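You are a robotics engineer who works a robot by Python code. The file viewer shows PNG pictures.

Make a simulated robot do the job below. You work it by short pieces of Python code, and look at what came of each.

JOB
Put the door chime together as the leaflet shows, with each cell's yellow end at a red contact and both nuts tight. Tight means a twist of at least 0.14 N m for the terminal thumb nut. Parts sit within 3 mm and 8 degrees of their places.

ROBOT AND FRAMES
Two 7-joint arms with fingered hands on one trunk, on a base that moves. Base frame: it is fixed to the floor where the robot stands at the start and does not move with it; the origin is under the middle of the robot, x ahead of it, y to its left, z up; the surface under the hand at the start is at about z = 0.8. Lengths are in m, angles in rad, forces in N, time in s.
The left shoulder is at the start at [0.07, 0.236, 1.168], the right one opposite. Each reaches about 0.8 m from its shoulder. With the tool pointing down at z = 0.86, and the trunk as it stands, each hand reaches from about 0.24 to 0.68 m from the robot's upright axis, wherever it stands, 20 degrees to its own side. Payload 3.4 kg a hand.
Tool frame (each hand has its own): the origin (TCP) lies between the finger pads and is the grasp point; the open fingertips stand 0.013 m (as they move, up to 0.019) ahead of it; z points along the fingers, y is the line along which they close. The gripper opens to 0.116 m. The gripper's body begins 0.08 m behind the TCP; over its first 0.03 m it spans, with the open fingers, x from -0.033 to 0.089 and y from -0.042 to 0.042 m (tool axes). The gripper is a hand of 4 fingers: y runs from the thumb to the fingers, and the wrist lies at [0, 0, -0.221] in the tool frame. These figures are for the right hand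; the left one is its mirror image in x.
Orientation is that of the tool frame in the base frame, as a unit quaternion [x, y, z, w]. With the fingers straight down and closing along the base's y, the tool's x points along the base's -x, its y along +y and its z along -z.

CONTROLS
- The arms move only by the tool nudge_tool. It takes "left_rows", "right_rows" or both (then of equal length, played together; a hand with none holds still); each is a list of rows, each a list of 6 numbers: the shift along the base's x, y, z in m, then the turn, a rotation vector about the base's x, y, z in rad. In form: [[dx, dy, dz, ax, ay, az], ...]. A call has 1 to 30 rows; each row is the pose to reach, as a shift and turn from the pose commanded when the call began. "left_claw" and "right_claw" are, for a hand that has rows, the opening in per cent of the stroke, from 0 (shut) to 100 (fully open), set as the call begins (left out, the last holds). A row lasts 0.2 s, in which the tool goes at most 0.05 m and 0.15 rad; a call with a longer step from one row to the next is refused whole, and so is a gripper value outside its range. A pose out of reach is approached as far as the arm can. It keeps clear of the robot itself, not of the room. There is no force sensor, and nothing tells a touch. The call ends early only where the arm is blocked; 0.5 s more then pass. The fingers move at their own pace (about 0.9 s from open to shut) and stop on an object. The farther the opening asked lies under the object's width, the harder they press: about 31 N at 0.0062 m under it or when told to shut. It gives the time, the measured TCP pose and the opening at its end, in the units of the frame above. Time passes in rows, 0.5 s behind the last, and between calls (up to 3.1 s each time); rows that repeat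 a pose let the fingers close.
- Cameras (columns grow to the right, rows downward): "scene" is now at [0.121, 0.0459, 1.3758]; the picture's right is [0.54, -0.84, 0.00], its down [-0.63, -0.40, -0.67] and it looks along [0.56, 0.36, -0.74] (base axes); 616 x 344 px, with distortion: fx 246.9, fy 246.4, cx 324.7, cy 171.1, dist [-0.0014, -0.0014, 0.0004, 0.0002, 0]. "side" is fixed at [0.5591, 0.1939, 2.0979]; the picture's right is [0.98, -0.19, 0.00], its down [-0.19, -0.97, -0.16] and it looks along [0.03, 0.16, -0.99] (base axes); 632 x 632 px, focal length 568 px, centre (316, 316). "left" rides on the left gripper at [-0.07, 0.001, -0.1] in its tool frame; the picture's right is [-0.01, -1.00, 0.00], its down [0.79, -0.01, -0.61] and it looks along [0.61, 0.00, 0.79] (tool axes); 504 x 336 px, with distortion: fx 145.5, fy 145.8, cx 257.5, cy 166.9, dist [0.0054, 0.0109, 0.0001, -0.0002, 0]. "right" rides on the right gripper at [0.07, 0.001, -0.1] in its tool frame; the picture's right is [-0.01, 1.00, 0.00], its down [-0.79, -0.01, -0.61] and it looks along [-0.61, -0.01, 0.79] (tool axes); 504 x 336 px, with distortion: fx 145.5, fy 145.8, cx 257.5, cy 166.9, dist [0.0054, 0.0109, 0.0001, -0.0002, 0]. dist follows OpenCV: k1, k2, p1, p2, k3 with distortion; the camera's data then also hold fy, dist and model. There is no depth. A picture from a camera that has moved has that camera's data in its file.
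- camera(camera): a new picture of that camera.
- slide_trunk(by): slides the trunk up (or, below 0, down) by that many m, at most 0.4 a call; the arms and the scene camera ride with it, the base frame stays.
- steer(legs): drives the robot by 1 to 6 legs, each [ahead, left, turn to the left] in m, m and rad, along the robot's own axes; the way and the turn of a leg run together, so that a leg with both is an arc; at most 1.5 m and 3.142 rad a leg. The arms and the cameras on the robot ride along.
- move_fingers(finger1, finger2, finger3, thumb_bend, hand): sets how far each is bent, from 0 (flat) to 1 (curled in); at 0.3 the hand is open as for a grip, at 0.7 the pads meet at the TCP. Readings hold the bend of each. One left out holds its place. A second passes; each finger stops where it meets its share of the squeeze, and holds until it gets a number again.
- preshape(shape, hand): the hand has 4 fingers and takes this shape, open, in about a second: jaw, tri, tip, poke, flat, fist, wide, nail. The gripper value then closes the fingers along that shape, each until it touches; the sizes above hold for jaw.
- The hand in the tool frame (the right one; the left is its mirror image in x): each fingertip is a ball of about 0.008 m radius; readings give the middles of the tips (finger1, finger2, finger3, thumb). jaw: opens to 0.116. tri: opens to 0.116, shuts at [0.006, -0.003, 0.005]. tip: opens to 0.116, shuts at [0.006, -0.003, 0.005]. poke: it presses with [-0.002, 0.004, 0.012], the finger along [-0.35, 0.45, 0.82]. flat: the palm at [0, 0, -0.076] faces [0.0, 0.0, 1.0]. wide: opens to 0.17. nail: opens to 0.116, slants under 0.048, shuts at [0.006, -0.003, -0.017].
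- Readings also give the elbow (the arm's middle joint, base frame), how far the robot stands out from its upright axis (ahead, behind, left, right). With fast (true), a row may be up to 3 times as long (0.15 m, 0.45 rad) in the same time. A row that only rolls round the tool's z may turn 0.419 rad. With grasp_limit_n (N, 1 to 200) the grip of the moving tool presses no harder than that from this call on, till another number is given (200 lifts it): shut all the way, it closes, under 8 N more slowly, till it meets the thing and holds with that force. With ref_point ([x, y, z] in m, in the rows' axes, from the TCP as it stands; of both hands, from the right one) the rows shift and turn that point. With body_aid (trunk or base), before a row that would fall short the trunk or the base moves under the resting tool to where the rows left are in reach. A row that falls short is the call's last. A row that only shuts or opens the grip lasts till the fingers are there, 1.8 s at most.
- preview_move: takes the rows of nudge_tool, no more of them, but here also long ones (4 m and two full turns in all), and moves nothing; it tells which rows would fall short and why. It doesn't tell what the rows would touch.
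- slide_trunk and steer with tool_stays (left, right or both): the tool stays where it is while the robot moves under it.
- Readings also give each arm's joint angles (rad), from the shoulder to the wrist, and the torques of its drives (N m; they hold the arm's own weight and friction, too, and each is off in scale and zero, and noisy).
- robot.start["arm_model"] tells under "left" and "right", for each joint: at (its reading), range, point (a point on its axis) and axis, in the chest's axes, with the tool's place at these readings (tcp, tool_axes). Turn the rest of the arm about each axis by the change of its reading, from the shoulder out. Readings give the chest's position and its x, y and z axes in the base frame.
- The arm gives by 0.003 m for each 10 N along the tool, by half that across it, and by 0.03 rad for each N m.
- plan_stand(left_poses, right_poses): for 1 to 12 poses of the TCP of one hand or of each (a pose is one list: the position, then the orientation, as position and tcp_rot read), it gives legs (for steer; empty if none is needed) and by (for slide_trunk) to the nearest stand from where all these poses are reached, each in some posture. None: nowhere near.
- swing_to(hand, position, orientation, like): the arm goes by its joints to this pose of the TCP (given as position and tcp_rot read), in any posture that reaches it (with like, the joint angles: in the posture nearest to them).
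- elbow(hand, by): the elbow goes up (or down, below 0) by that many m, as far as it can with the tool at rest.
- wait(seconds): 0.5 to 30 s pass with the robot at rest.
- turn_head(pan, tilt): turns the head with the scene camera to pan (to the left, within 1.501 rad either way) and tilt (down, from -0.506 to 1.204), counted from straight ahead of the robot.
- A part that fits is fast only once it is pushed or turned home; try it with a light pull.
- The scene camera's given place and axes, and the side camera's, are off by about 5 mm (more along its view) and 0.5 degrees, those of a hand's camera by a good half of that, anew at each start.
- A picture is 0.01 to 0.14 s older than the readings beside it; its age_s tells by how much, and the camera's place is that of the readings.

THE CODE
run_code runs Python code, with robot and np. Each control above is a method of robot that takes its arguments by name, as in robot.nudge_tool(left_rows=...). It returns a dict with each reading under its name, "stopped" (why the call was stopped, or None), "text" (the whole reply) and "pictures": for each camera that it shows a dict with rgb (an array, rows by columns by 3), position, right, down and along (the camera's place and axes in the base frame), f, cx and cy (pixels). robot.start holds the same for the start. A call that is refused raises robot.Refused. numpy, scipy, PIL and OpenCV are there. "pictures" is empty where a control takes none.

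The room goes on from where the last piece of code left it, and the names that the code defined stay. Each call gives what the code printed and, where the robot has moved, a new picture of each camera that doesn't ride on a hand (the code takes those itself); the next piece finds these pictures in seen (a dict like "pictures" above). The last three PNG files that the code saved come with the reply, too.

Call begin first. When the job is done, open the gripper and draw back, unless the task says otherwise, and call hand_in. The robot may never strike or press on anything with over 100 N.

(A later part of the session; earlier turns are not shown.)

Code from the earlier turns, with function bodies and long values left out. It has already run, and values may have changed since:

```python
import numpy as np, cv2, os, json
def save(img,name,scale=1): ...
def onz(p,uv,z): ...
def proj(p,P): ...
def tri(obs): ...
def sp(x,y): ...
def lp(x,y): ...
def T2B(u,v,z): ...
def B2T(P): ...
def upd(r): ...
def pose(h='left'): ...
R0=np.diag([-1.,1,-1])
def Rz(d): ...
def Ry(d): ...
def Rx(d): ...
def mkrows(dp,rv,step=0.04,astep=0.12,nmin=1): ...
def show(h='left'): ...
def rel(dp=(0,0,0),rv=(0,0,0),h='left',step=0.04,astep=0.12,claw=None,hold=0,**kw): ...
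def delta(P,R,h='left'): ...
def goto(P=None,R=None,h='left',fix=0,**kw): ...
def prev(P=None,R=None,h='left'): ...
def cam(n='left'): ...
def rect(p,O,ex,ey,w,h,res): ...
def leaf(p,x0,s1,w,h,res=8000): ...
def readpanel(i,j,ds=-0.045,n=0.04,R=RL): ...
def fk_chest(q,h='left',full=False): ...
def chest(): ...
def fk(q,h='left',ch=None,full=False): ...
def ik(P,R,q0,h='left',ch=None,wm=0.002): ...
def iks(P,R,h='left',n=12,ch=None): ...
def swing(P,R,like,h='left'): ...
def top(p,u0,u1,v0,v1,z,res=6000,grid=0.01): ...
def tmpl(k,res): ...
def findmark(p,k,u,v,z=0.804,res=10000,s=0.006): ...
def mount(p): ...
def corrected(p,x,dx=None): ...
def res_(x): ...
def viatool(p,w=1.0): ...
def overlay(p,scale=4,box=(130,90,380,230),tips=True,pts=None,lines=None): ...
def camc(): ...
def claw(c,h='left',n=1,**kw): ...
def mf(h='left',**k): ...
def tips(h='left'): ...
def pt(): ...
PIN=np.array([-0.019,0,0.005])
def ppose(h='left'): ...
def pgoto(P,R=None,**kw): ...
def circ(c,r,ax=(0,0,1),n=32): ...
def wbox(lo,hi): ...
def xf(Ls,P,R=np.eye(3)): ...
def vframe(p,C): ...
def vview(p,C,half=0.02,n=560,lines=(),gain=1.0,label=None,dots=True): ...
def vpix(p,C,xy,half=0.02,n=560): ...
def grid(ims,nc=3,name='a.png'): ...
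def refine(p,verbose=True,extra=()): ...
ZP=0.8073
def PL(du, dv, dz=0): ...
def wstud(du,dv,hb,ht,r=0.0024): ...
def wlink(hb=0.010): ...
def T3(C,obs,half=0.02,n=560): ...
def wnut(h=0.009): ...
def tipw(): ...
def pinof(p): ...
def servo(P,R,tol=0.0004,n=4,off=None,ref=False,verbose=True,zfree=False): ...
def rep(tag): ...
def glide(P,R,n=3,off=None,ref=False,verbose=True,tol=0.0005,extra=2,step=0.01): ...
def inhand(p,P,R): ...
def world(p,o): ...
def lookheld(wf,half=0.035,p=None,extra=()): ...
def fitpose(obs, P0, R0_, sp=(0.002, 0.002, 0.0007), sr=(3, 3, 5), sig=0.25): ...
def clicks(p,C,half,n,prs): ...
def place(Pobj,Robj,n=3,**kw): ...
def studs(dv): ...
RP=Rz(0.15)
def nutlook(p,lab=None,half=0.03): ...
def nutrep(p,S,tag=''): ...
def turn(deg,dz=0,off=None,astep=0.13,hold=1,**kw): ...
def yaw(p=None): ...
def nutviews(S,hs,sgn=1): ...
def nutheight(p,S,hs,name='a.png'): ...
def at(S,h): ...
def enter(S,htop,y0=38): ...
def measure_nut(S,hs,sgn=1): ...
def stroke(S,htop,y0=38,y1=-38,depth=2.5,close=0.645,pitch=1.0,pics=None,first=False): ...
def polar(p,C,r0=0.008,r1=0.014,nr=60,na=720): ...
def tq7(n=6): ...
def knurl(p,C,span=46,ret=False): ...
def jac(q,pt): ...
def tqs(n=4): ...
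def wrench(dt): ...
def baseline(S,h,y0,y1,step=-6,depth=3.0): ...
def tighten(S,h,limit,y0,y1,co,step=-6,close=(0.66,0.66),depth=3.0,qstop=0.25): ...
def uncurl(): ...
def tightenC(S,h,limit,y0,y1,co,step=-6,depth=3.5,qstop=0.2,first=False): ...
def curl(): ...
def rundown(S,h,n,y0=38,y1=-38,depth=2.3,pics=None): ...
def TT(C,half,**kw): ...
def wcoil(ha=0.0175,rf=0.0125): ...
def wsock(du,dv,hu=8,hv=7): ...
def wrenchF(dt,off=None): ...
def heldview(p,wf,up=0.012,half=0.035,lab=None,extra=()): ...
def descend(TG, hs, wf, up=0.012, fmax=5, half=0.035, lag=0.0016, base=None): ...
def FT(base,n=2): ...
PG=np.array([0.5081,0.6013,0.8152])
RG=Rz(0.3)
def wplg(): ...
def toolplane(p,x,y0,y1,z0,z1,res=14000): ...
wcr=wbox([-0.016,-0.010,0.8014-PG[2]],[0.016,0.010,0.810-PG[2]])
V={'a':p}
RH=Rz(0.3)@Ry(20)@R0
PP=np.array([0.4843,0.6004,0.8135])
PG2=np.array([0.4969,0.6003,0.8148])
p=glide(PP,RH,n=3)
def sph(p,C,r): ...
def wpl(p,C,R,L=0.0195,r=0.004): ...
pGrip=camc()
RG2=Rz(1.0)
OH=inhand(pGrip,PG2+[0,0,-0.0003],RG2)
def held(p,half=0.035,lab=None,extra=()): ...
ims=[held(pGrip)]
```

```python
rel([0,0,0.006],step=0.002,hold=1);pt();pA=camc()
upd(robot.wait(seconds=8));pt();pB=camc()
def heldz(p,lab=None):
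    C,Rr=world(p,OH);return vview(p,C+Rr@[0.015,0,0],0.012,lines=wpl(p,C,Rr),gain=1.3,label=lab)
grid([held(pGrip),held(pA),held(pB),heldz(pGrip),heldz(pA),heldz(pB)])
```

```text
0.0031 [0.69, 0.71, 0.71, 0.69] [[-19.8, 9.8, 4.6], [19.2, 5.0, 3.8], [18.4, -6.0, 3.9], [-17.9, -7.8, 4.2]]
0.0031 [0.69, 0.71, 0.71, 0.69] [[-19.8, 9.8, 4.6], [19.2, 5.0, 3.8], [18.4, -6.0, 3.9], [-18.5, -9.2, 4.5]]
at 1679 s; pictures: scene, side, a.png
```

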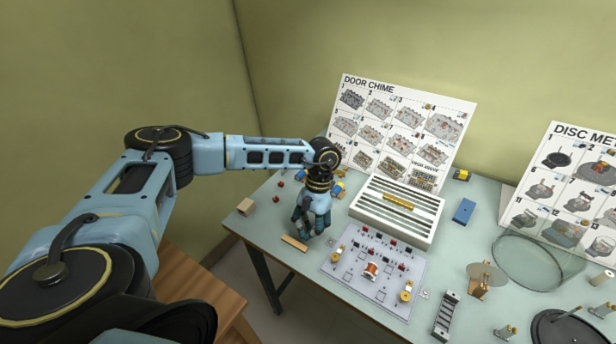

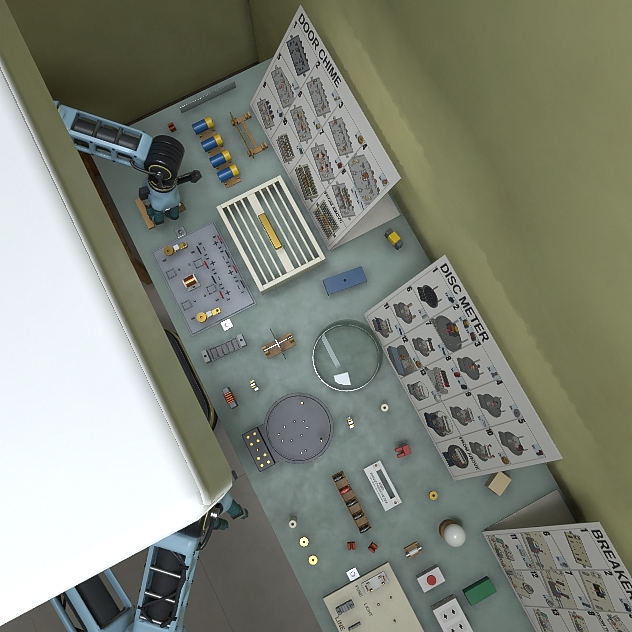

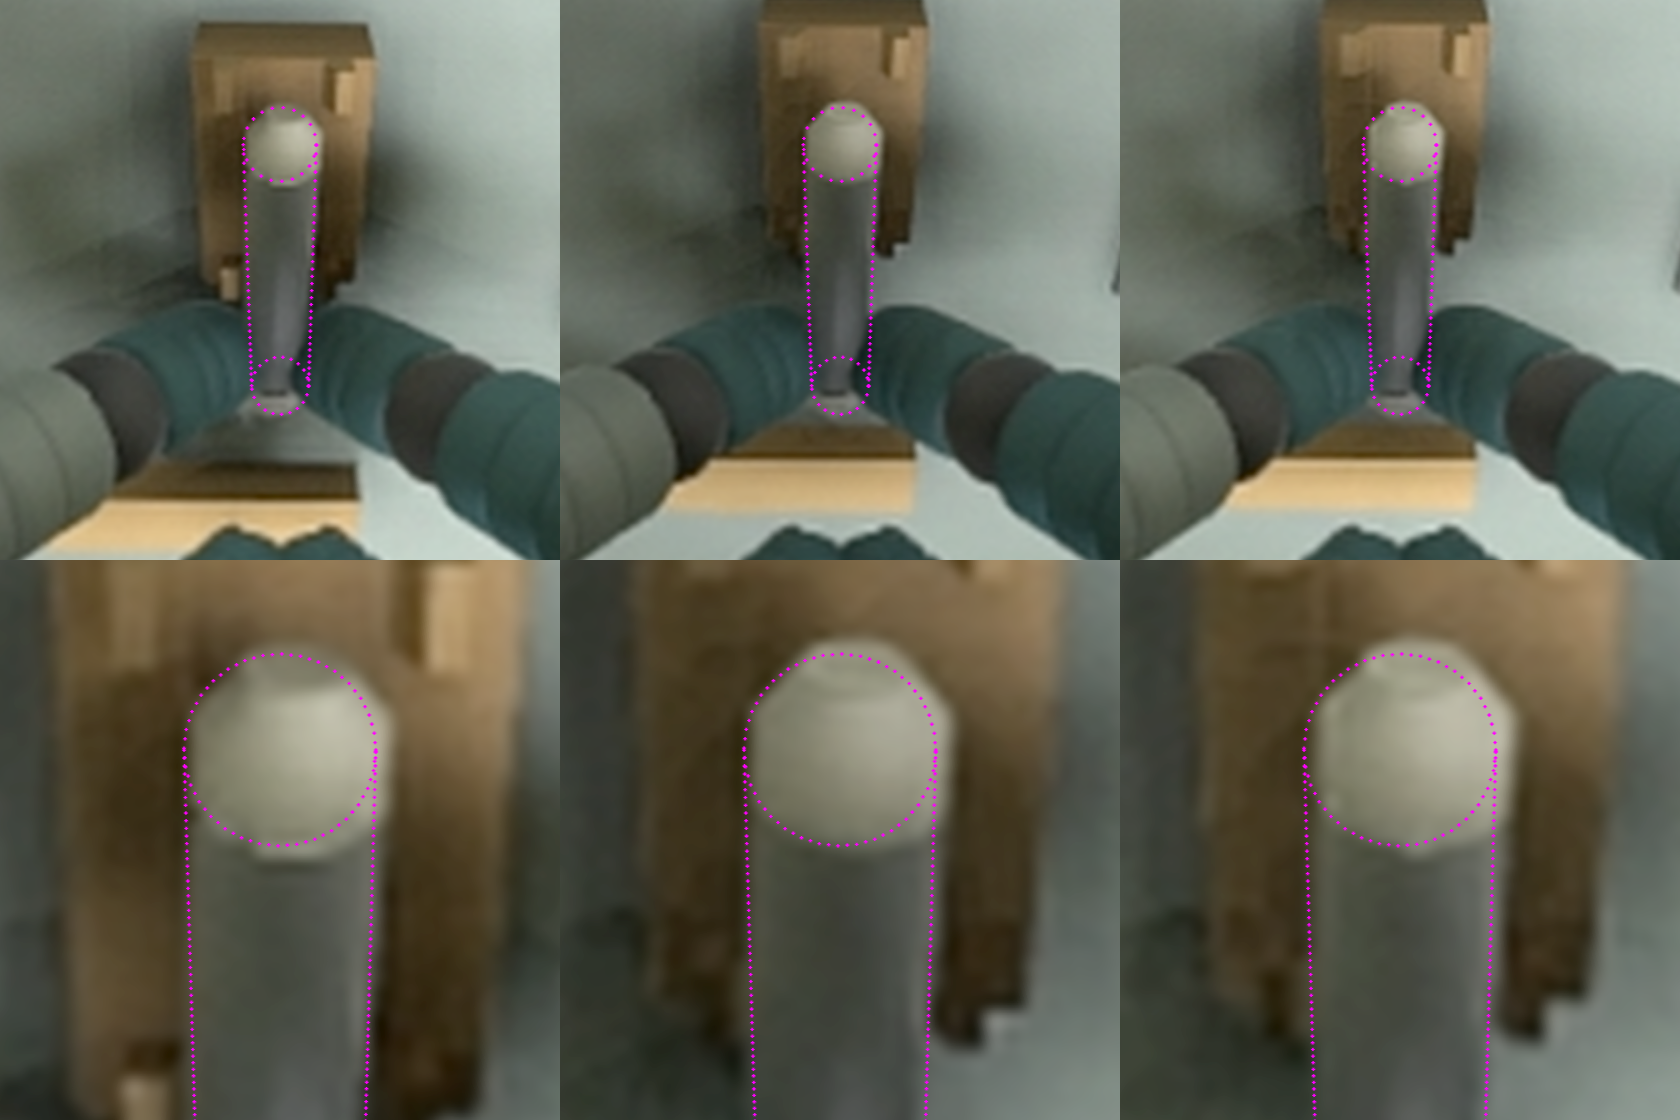

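```python
OH=inhand(pGrip,PG2+[0.0003,-0.0002,-0.0003],Rz(0.6))
rel([0,0,0.04],step=0.01)
BORE=np.array([0.445,0.4202,ZP+0.0178])
TG=BORE+[-0.0235-0.006,0,0]
Rt=RP@OH[1].T
goto(np.array([TG[0],TG[1],0.865])-Rt@OH[0],Rt,step=0.02);show()
p=place(TG+[0,0,0.02],RP,n=2,ref=True)
CO=PL(0,0,0)
ims=[held(p,0.045)]
p=place(TG,RP,n=3,ref=True);V['e']=p
ims.append(held(p,0.045))
grid(ims,2);save(p['rgb'],'b.png',2)
```

```text
left P [0.3868 0.4217 0.8768] rpy [-0.17 19.8  -0.17] w 0.0032 q [1.332, 0.646, -1.609, 1.95, -1.48, 1.562, -0.276] stop None
glide: meas-target [-0.08 -0.03  1.01] est [-0.03 -0.01  0.41] rot [-0.04 -0.08 -0.13] n 4
glide: meas-target [-0.7  -0.29 -0.24] est [-0.28 -0.12 -0.1 ] rot [ 0.03 -0.13 -0.15] n 3
at 1690 s; pictures: scene, side, a.png, b.png
```

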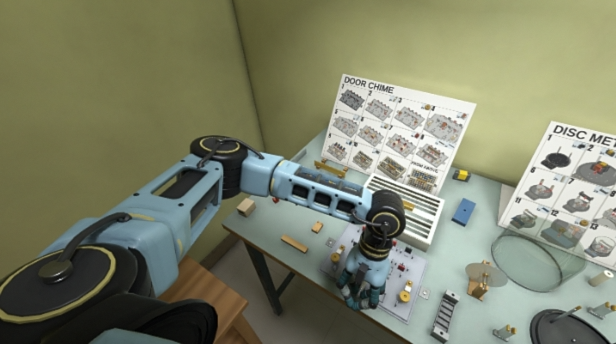

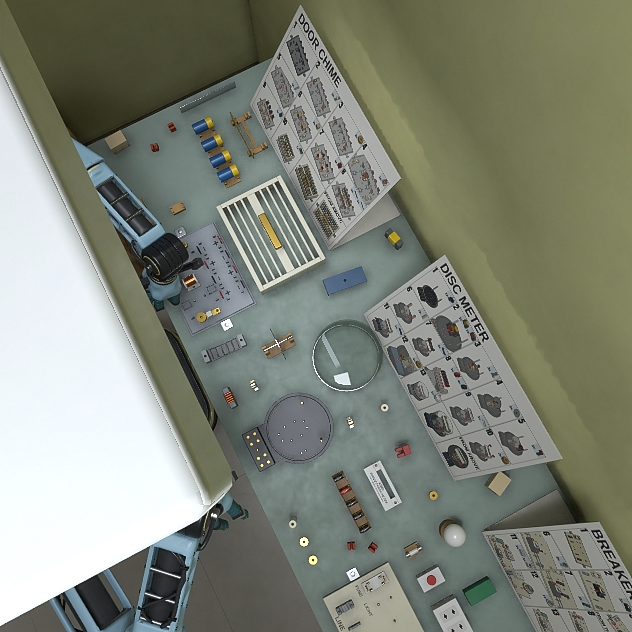

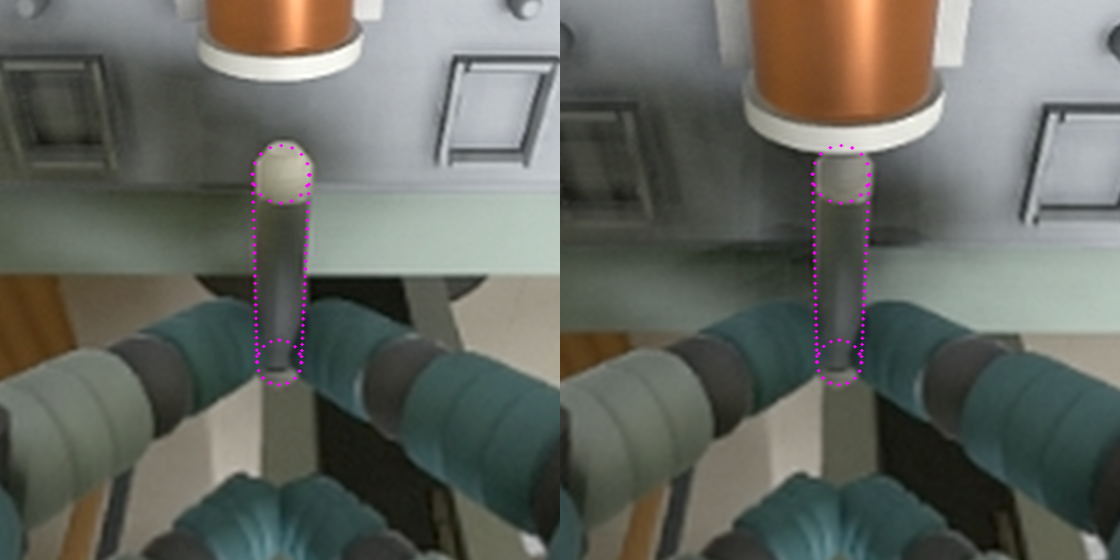

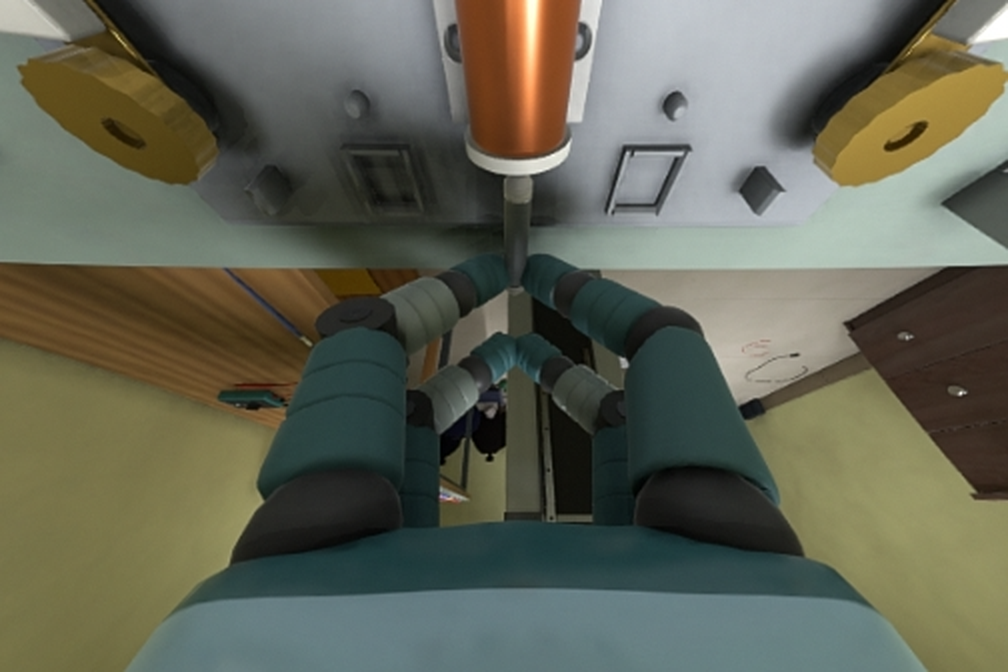

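```python
def feed(steps,base=None,fmax=3):
    ims=[];T0_=tqs(3) if base is None else base
    for s in steps:
        rel(RP@np.array([s/1000,0,0]),step=0.001,hold=1);T=tqs(2);p=refine(camc(),False);C,Rr=world(p,OH)
        F=wrenchF(T-T0_);print('tip-bore',((C+Rr@[0.0235,0,0]-BORE)*1000).round(2),'F',F.round(1),(tips()[[0,3]]*1000).round(1).tolist())
        ims.append(held(p,0.03))
        if abs(F[0])>fmax: print('resist');break
    return ims,T0_
ims,B0=feed([3,2.5,2,2,2,2])
grid(ims)
```

```text
tip-bore [-3.24 -0.05 -0.47] F [ 0.2 -0.  -0.5] [[-19.8, 9.8, 4.6], [-17.9, -8.8, 4.4]]
tip-bore [-0.19  0.03 -0.51] F [0.2 0.  0.1] [[-19.8, 9.8, 4.6], [-17.9, -8.8, 4.4]]
tip-bore [ 0.7   0.22 -0.07] F [0.3 0.1 0.3] [[-19.8, 9.8, 4.6], [-17.9, -8.8, 4.4]]
tip-bore [ 3.12 -0.26 -1.63] F [ 0.3  0.  -0.2] [[-19.8, 9.8, 4.6], [-17.9, -8.8, 4.4]]
tip-bore [ 5.03  0.01 -0.18] F [ 0.3 -0.1 -0.4] [[-19.8, 9.8, 4.6], [-17.9, -8.8, 4.4]]
tip-bore [7.14 0.52 0.18] F [ 0.3 -0.  -0.4] [[-19.8, 9.8, 4.6], [-17.9, -8.8, 4.4]]
at 1699 s; pictures: scene, side, a.png
```

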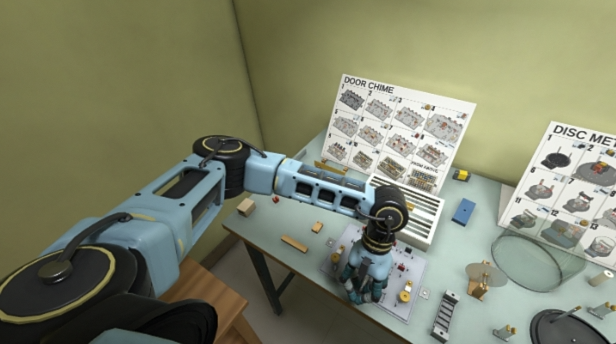

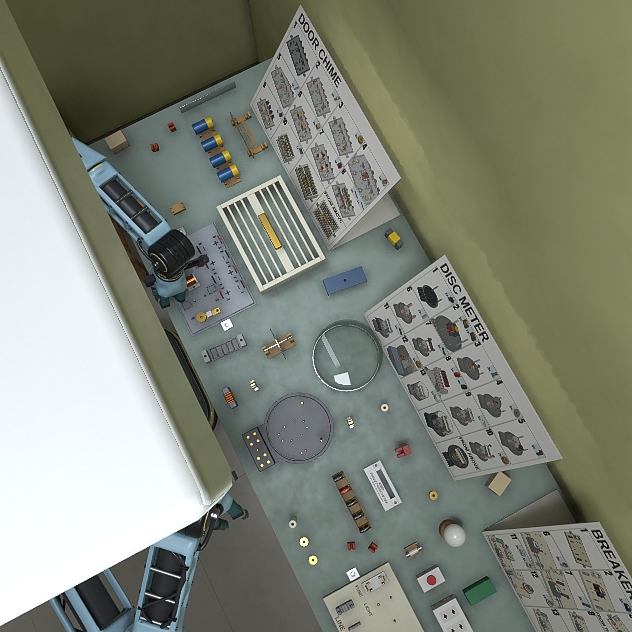

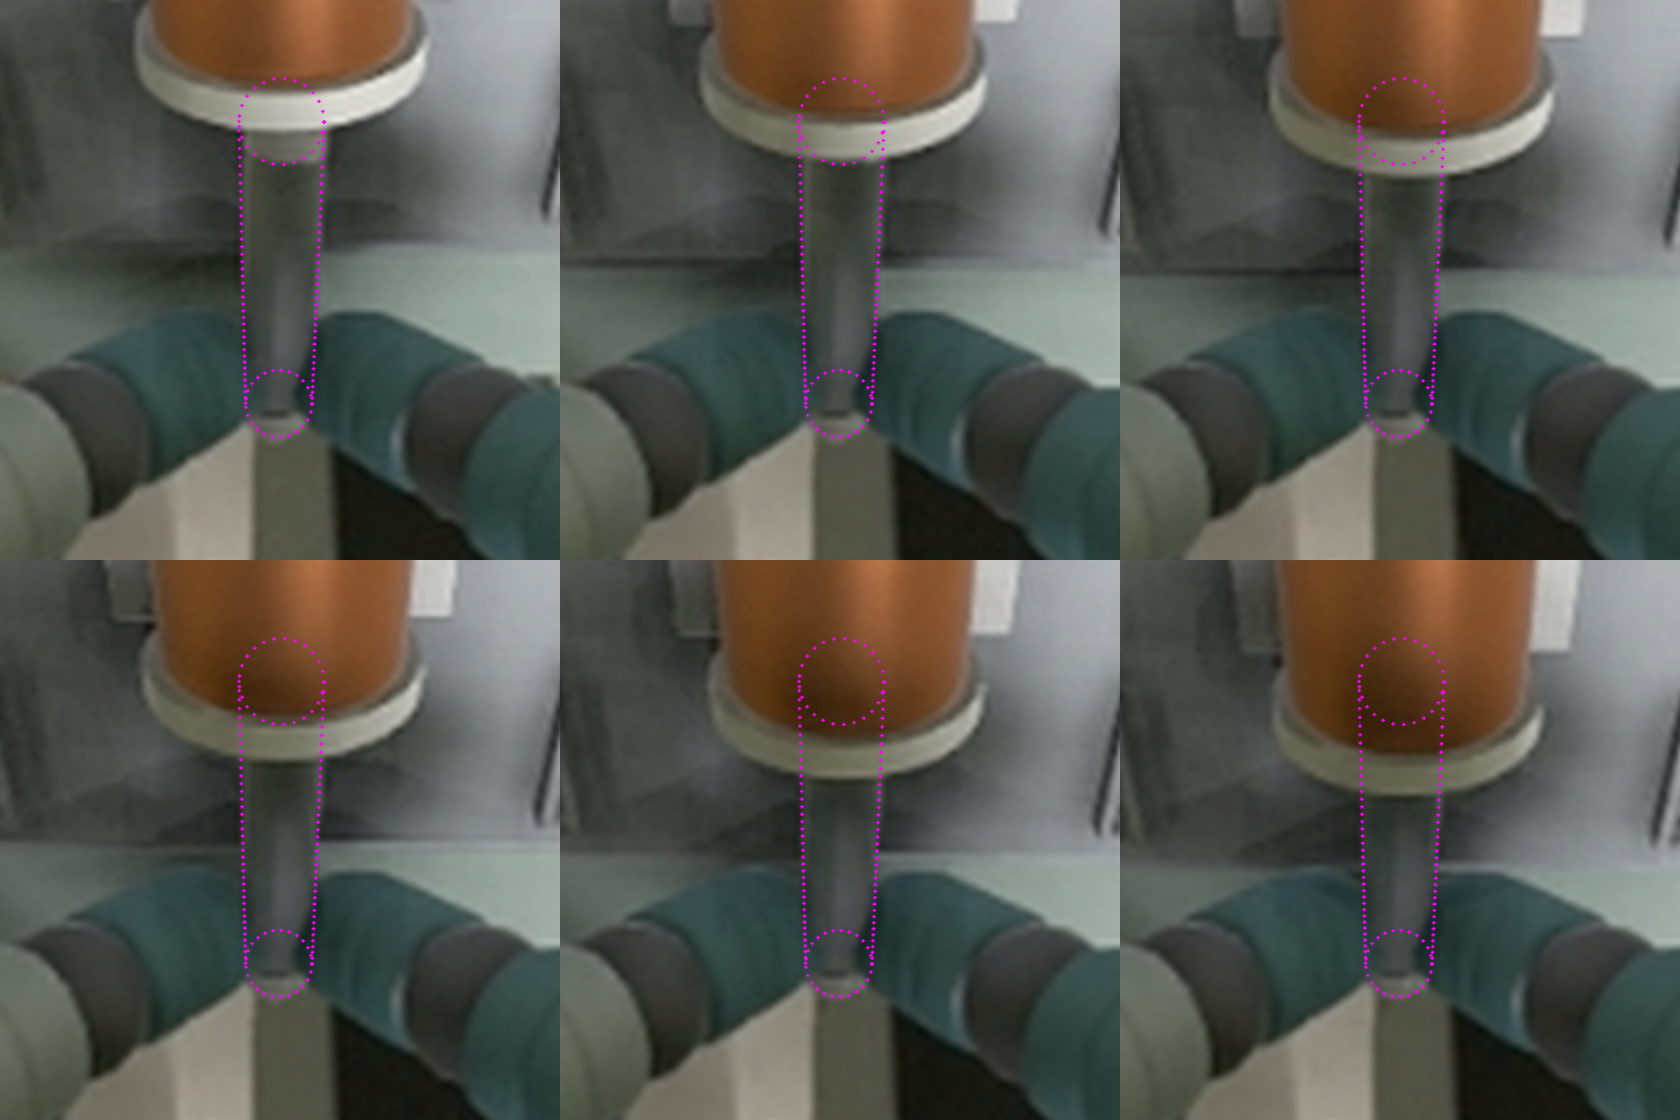

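```python
ims,B0=feed([3,3,3,3,3,3],B0)
grid(ims)
```

```text
tip-bore [9.47 0.28 0.35] F [0.5 0.4 1. ] [[-19.8, 9.8, 4.6], [-17.9, -8.8, 4.4]]
tip-bore [12.53  0.19 -0.85] F [0.4 0.2 1.1] [[-19.8, 9.8, 4.6], [-17.9, -8.8, 4.4]]
tip-bore [15.63 -0.14 -0.  ] F [0.5 0.2 0.3] [[-19.8, 9.8, 4.6], [-17.9, -8.8, 4.4]]
tip-bore [19.48 -0.2  -0.16] F [0.7 0.4 0.6] [[-19.8, 9.8, 4.6], [-17.9, -8.8, 4.4]]
tip-bore [22.06  0.75 -0.52] F [0.8 0.4 1. ] [[-19.8, 9.8, 4.6], [-17.9, -8.8, 4.4]]
tip-bore [25.25 -0.31  0.1 ] F [1.2 0.5 0.4] [[-19.8, 9.8, 4.6], [-17.9, -8.8, 4.4]]
at 1708 s; pictures: scene, side, a.png
```

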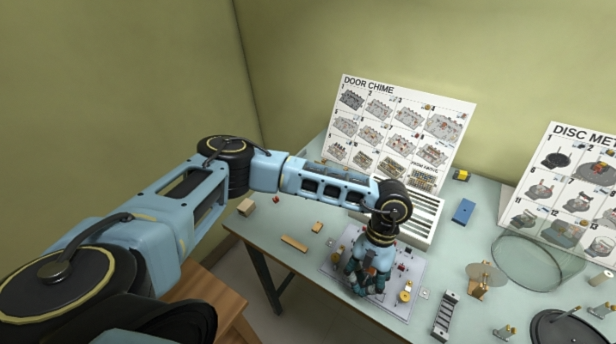

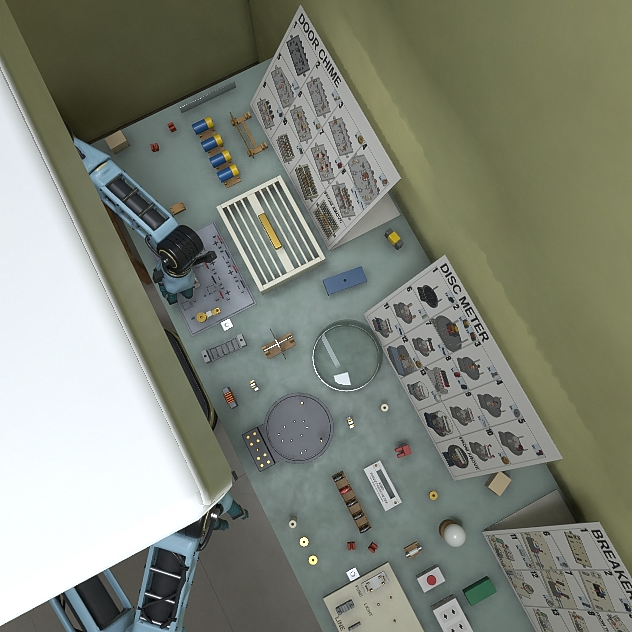

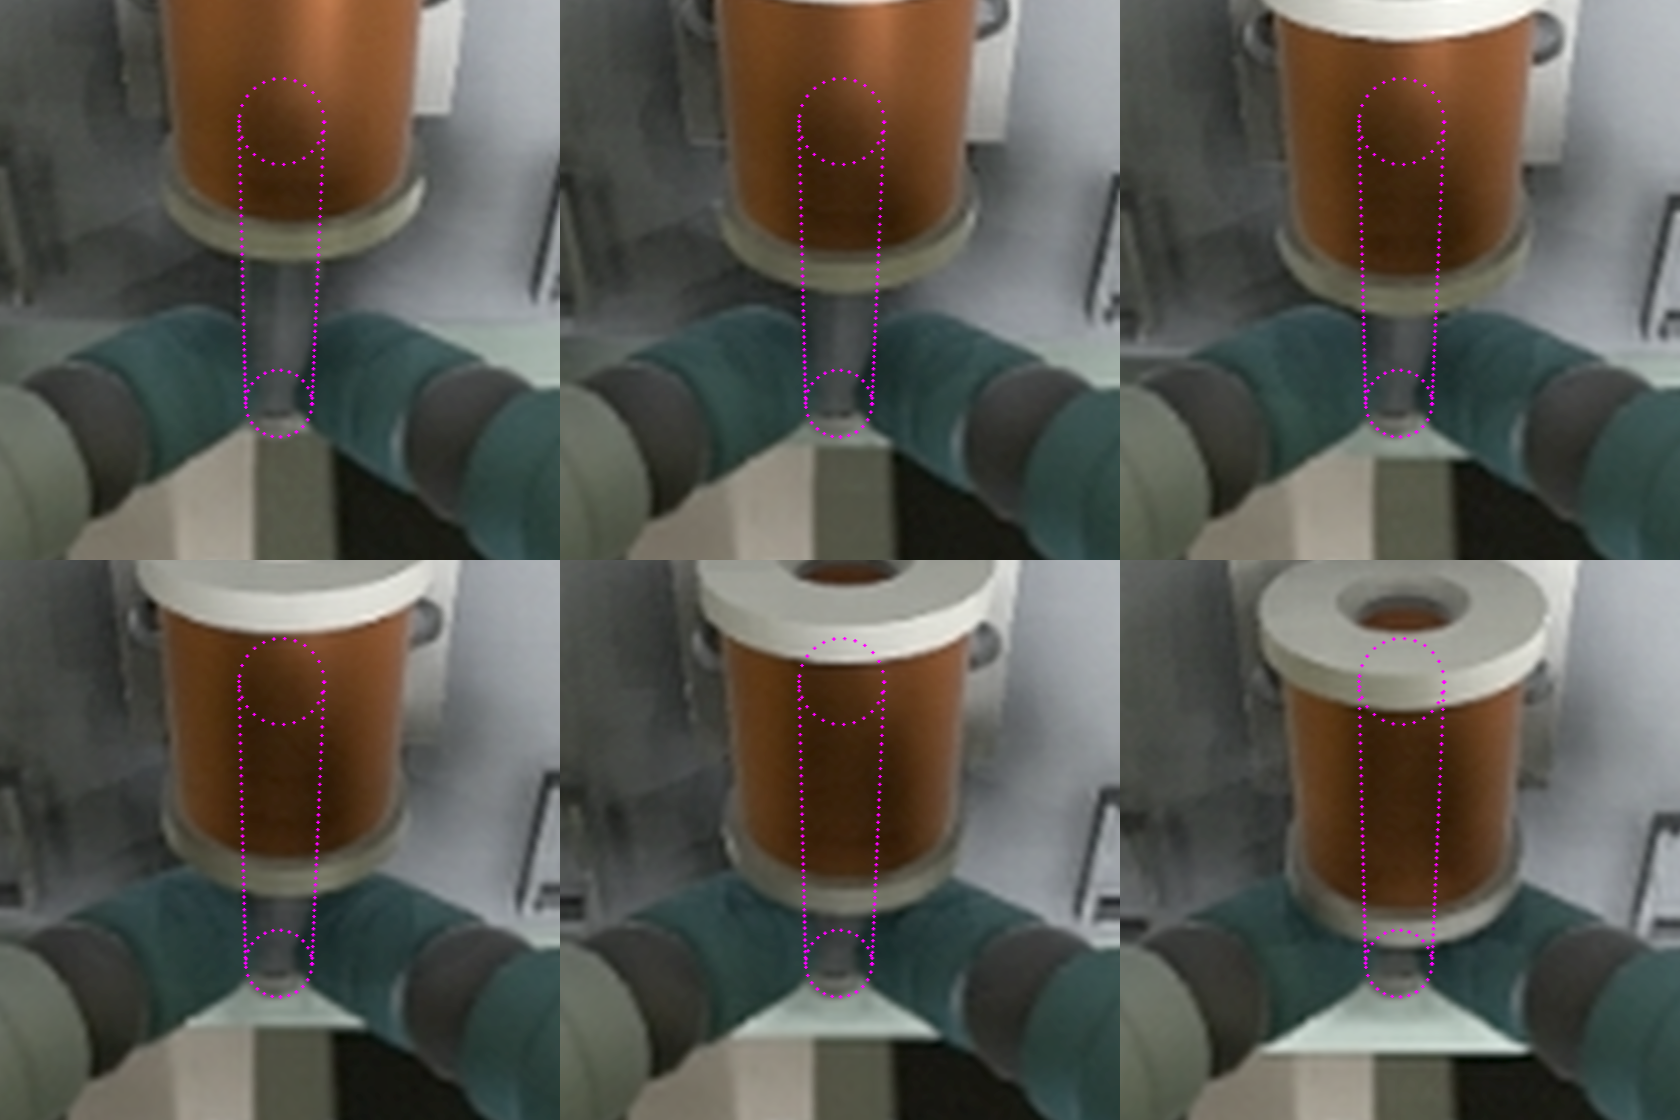

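```python
claw(14,n=3);pt()
rel([-0.024,0,0],step=0.006,hold=1)
claw(0,n=3,grasp_limit_n=10);pt()
p=glide(np.array([0.411,0.4202,BORE[2]+0.0000]),RH,n=1,ref=True)
PC=np.array([0.460,0.4202,BORE[2]])
def vpl(p,du=0,lab=None): 
    C=PC+[du,0,0];return vview(p,PC+[-0.006,0,0],0.04,lines=wpl(p,C,RP)+xf(wcoil(0.0178)[-3:],PL(0,0,0),RP),gain=1.3,label=lab)
ims=[vpl(p,-0.0133)]
B0=tqs(3)
for s in (5,4,3,3):
    rel(RP@np.array([s/1000,0,0]),step=0.001,hold=1);F=FT(B0);p=refine(camc(),False);print((pinof(p)*1000).round(1),F.round(1))
    ims.append(vpl(p,pinof(p)[0]-0.4295))
    if abs(F[0])>3: break
grid(ims)
```

```text
0.0165 [0.65, 0.65, 0.65, 0.64] [[-19.7, 16.3, 4.4], [19.4, 16.5, 5.7], [18.8, -15.9, 5.1], [-18.1, -16.3, 4.6]]
0.0 [0.71, 0.71, 0.71, 0.71] [[-19.5, 4.2, 5.4], [19.3, 6.6, 4.1], [19.3, -4.7, 3.7], [-17.9, -6.4, 3.5]]
glide: meas-target [ 0.07 -0.34 -0.04] est [ 0.03 -0.14 -0.02] rot [-0.09  0.08 -0.03] n 3
[414.5 420.7 824.9] [-0.   0.  -0.4]
[420.  421.1 825.7] [ 0.2 -0.2  0.2]
[422.  420.1 824.4] [ 0.2 -0.1  0. ]
[425.4 420.  824.6] [0.2 0.  0.2]
at 1722 s; pictures: scene, side, a.png
```

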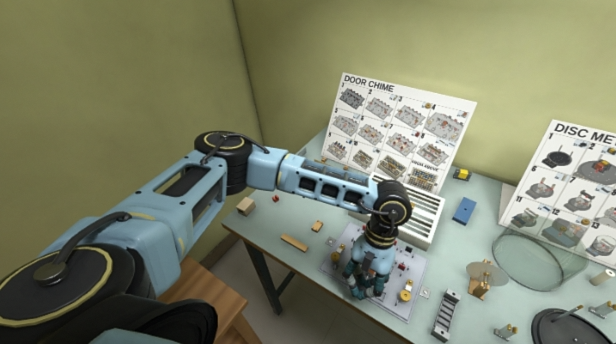

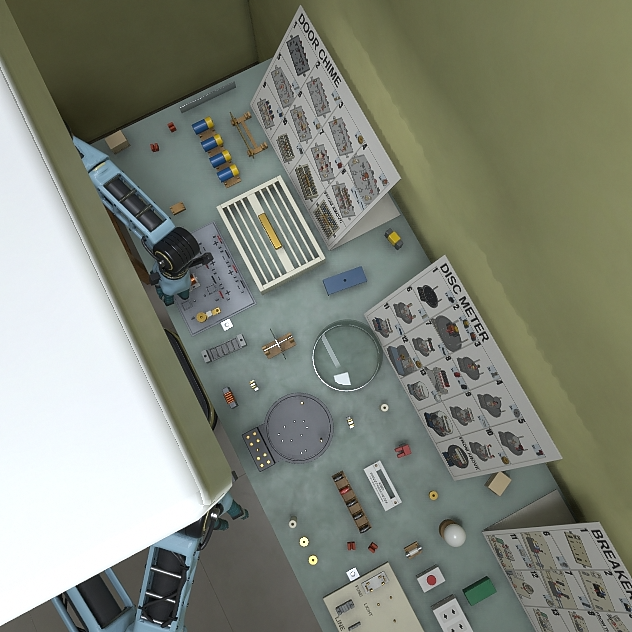

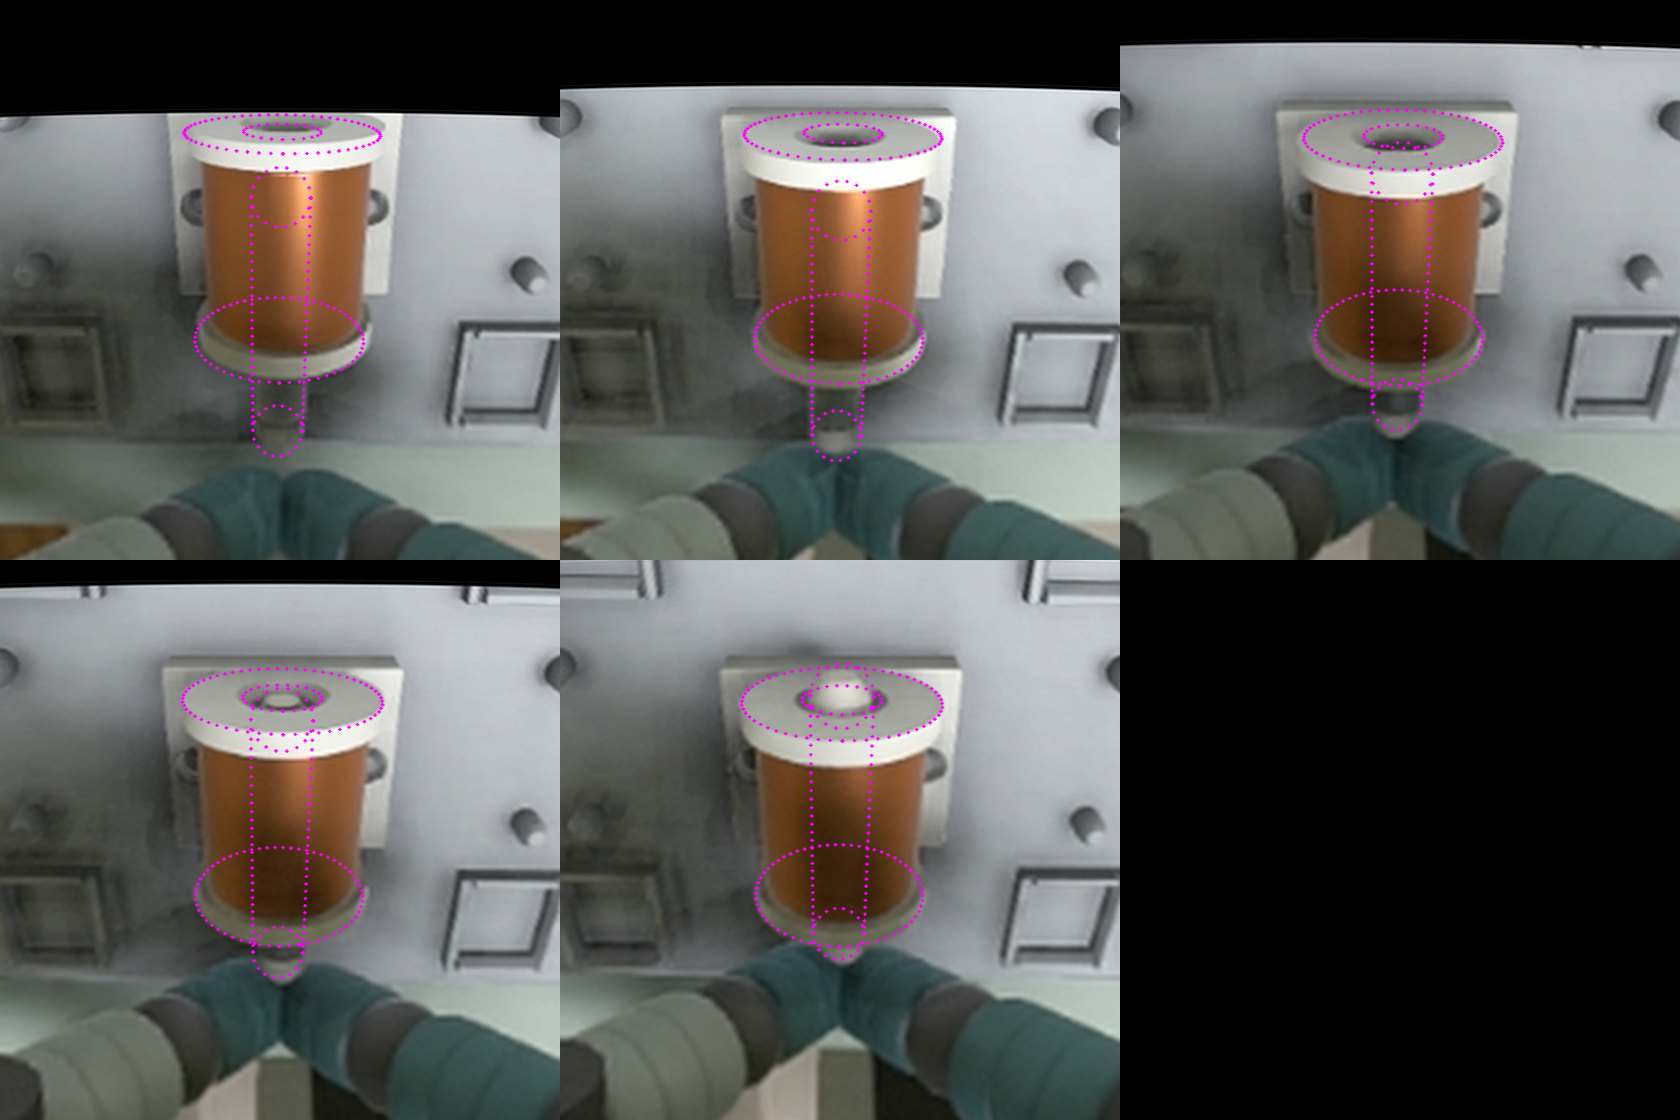

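```python
rel(RP@np.array([0.0042,0,0]),step=0.001,hold=1);F=FT(B0);p=refine(camc(),False);print((pinof(p)*1000).round(1),F.round(1))
ims=[vpl(p,0)]
rel([-0.012,0,0.0],step=0.006)
p=glide(np.array([0.409,0.4202,0.832]),RP@R0,n=4,ref=True)
ims.append(vview(p,PC,0.035,lines=wpl(p,PC,RP,L=0.019)+xf(wcoil(0.0178)[-3:],PL(0,0,0),RP),gain=1.3))
ims.append(vview(p,PC,0.035,gain=1.3))
grid(ims)
```

```text
[430.4 421.5 824.6] [0.3 0.1 0.3]
glide: meas-target [-0.53 -0.68 -0.2 ] est [-0.21 -0.27 -0.08] rot [-0.13  0.13  0.2 ] n 5
at 1728 s; pictures: scene, side, a.png
```

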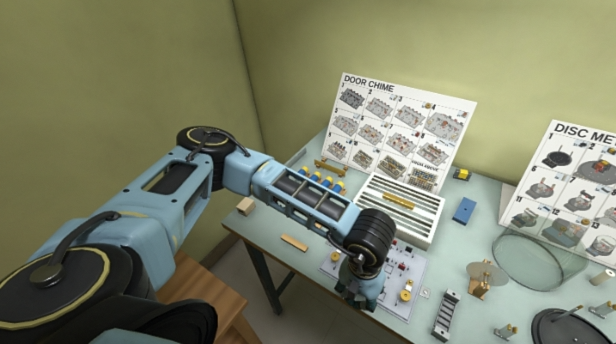

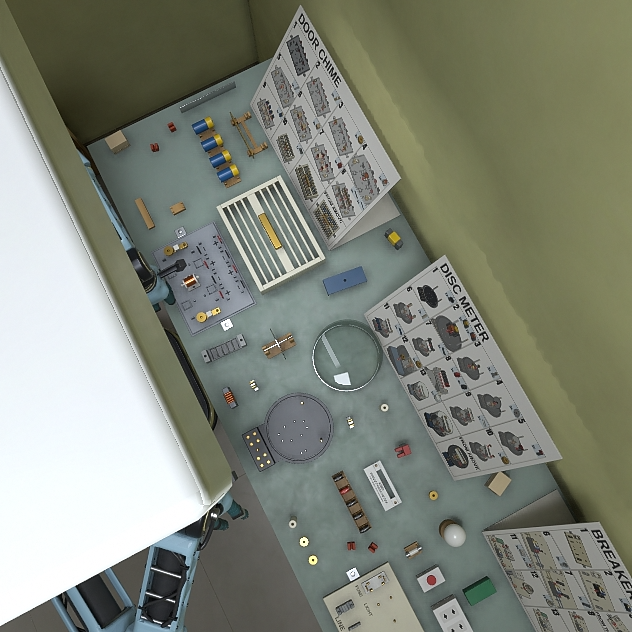

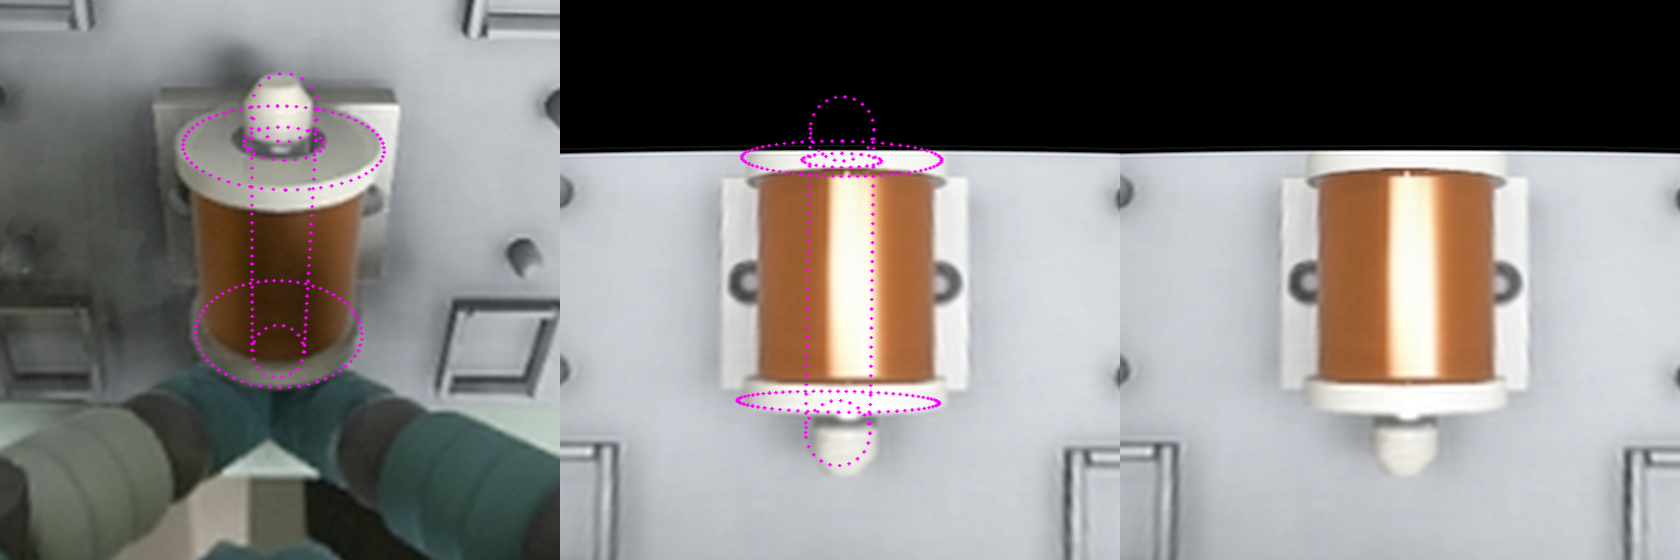

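```python
rel([0,0,0.028],step=0.01)
p=glide(np.array([0.422,0.4202,0.86]),RP@R0,n=1,ref=True)
a=top(p,0.425,0.495,0.385,0.455,BORE[2],res=10000)
save(a,'a.png')
```

```text
glide: meas-target [ 0.43 -0.13  0.33] est [ 0.17 -0.05  0.13] rot [ 0.09 -0.2  -0.23] n 2
at 1731 s; pictures: scene, side, a.png
```

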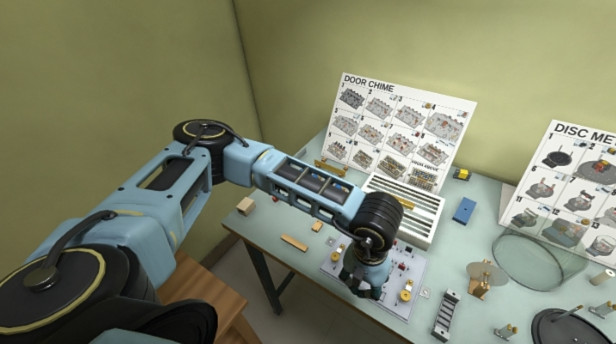

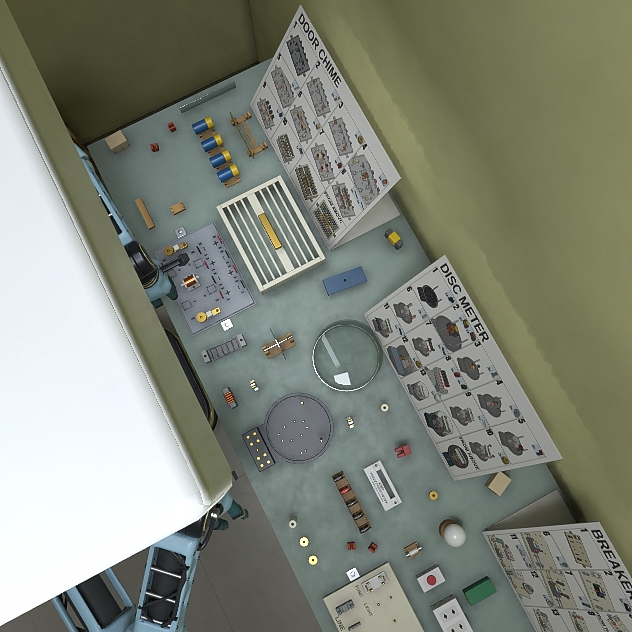

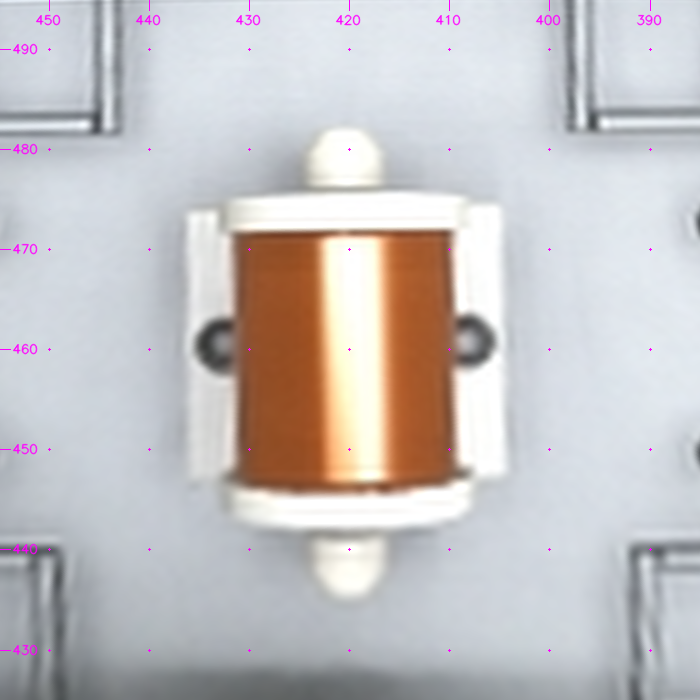

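```python
claw(70,n=1)
pgoto([0.43,0.43,0.92],R0);
pgoto([0.47,0.74,0.92],R0);show()
pa=camc()
pgoto([0.47,0.81,0.90],R0);show()
pb=camc()
save(pa['rgb'],'a.png',2);save(pb['rgb'],'b.png',2)
save(np.hstack([top(pa,0.40,0.62,0.72,0.86,0.8014,res=4000),top(pb,0.40,0.62,0.72,0.86,0.8014,res=4000)]),'c.png')
```

```text
left P [0.452  0.741  0.9238] rpy [ 0.23 -0.03 -0.16] w 0.0807 q [1.429, 1.548, -1.517, 1.97, -1.614, 1.494, -1.15] stop None
left P [0.4507 0.8098 0.9051] rpy [0.1  0.68 0.31] w 0.0807 q [1.377, 1.592, -1.522, 1.784, -1.595, 1.438, -1.374] stop None
at 1737 s; pictures: scene, side, a.png, b.png, c.png
```

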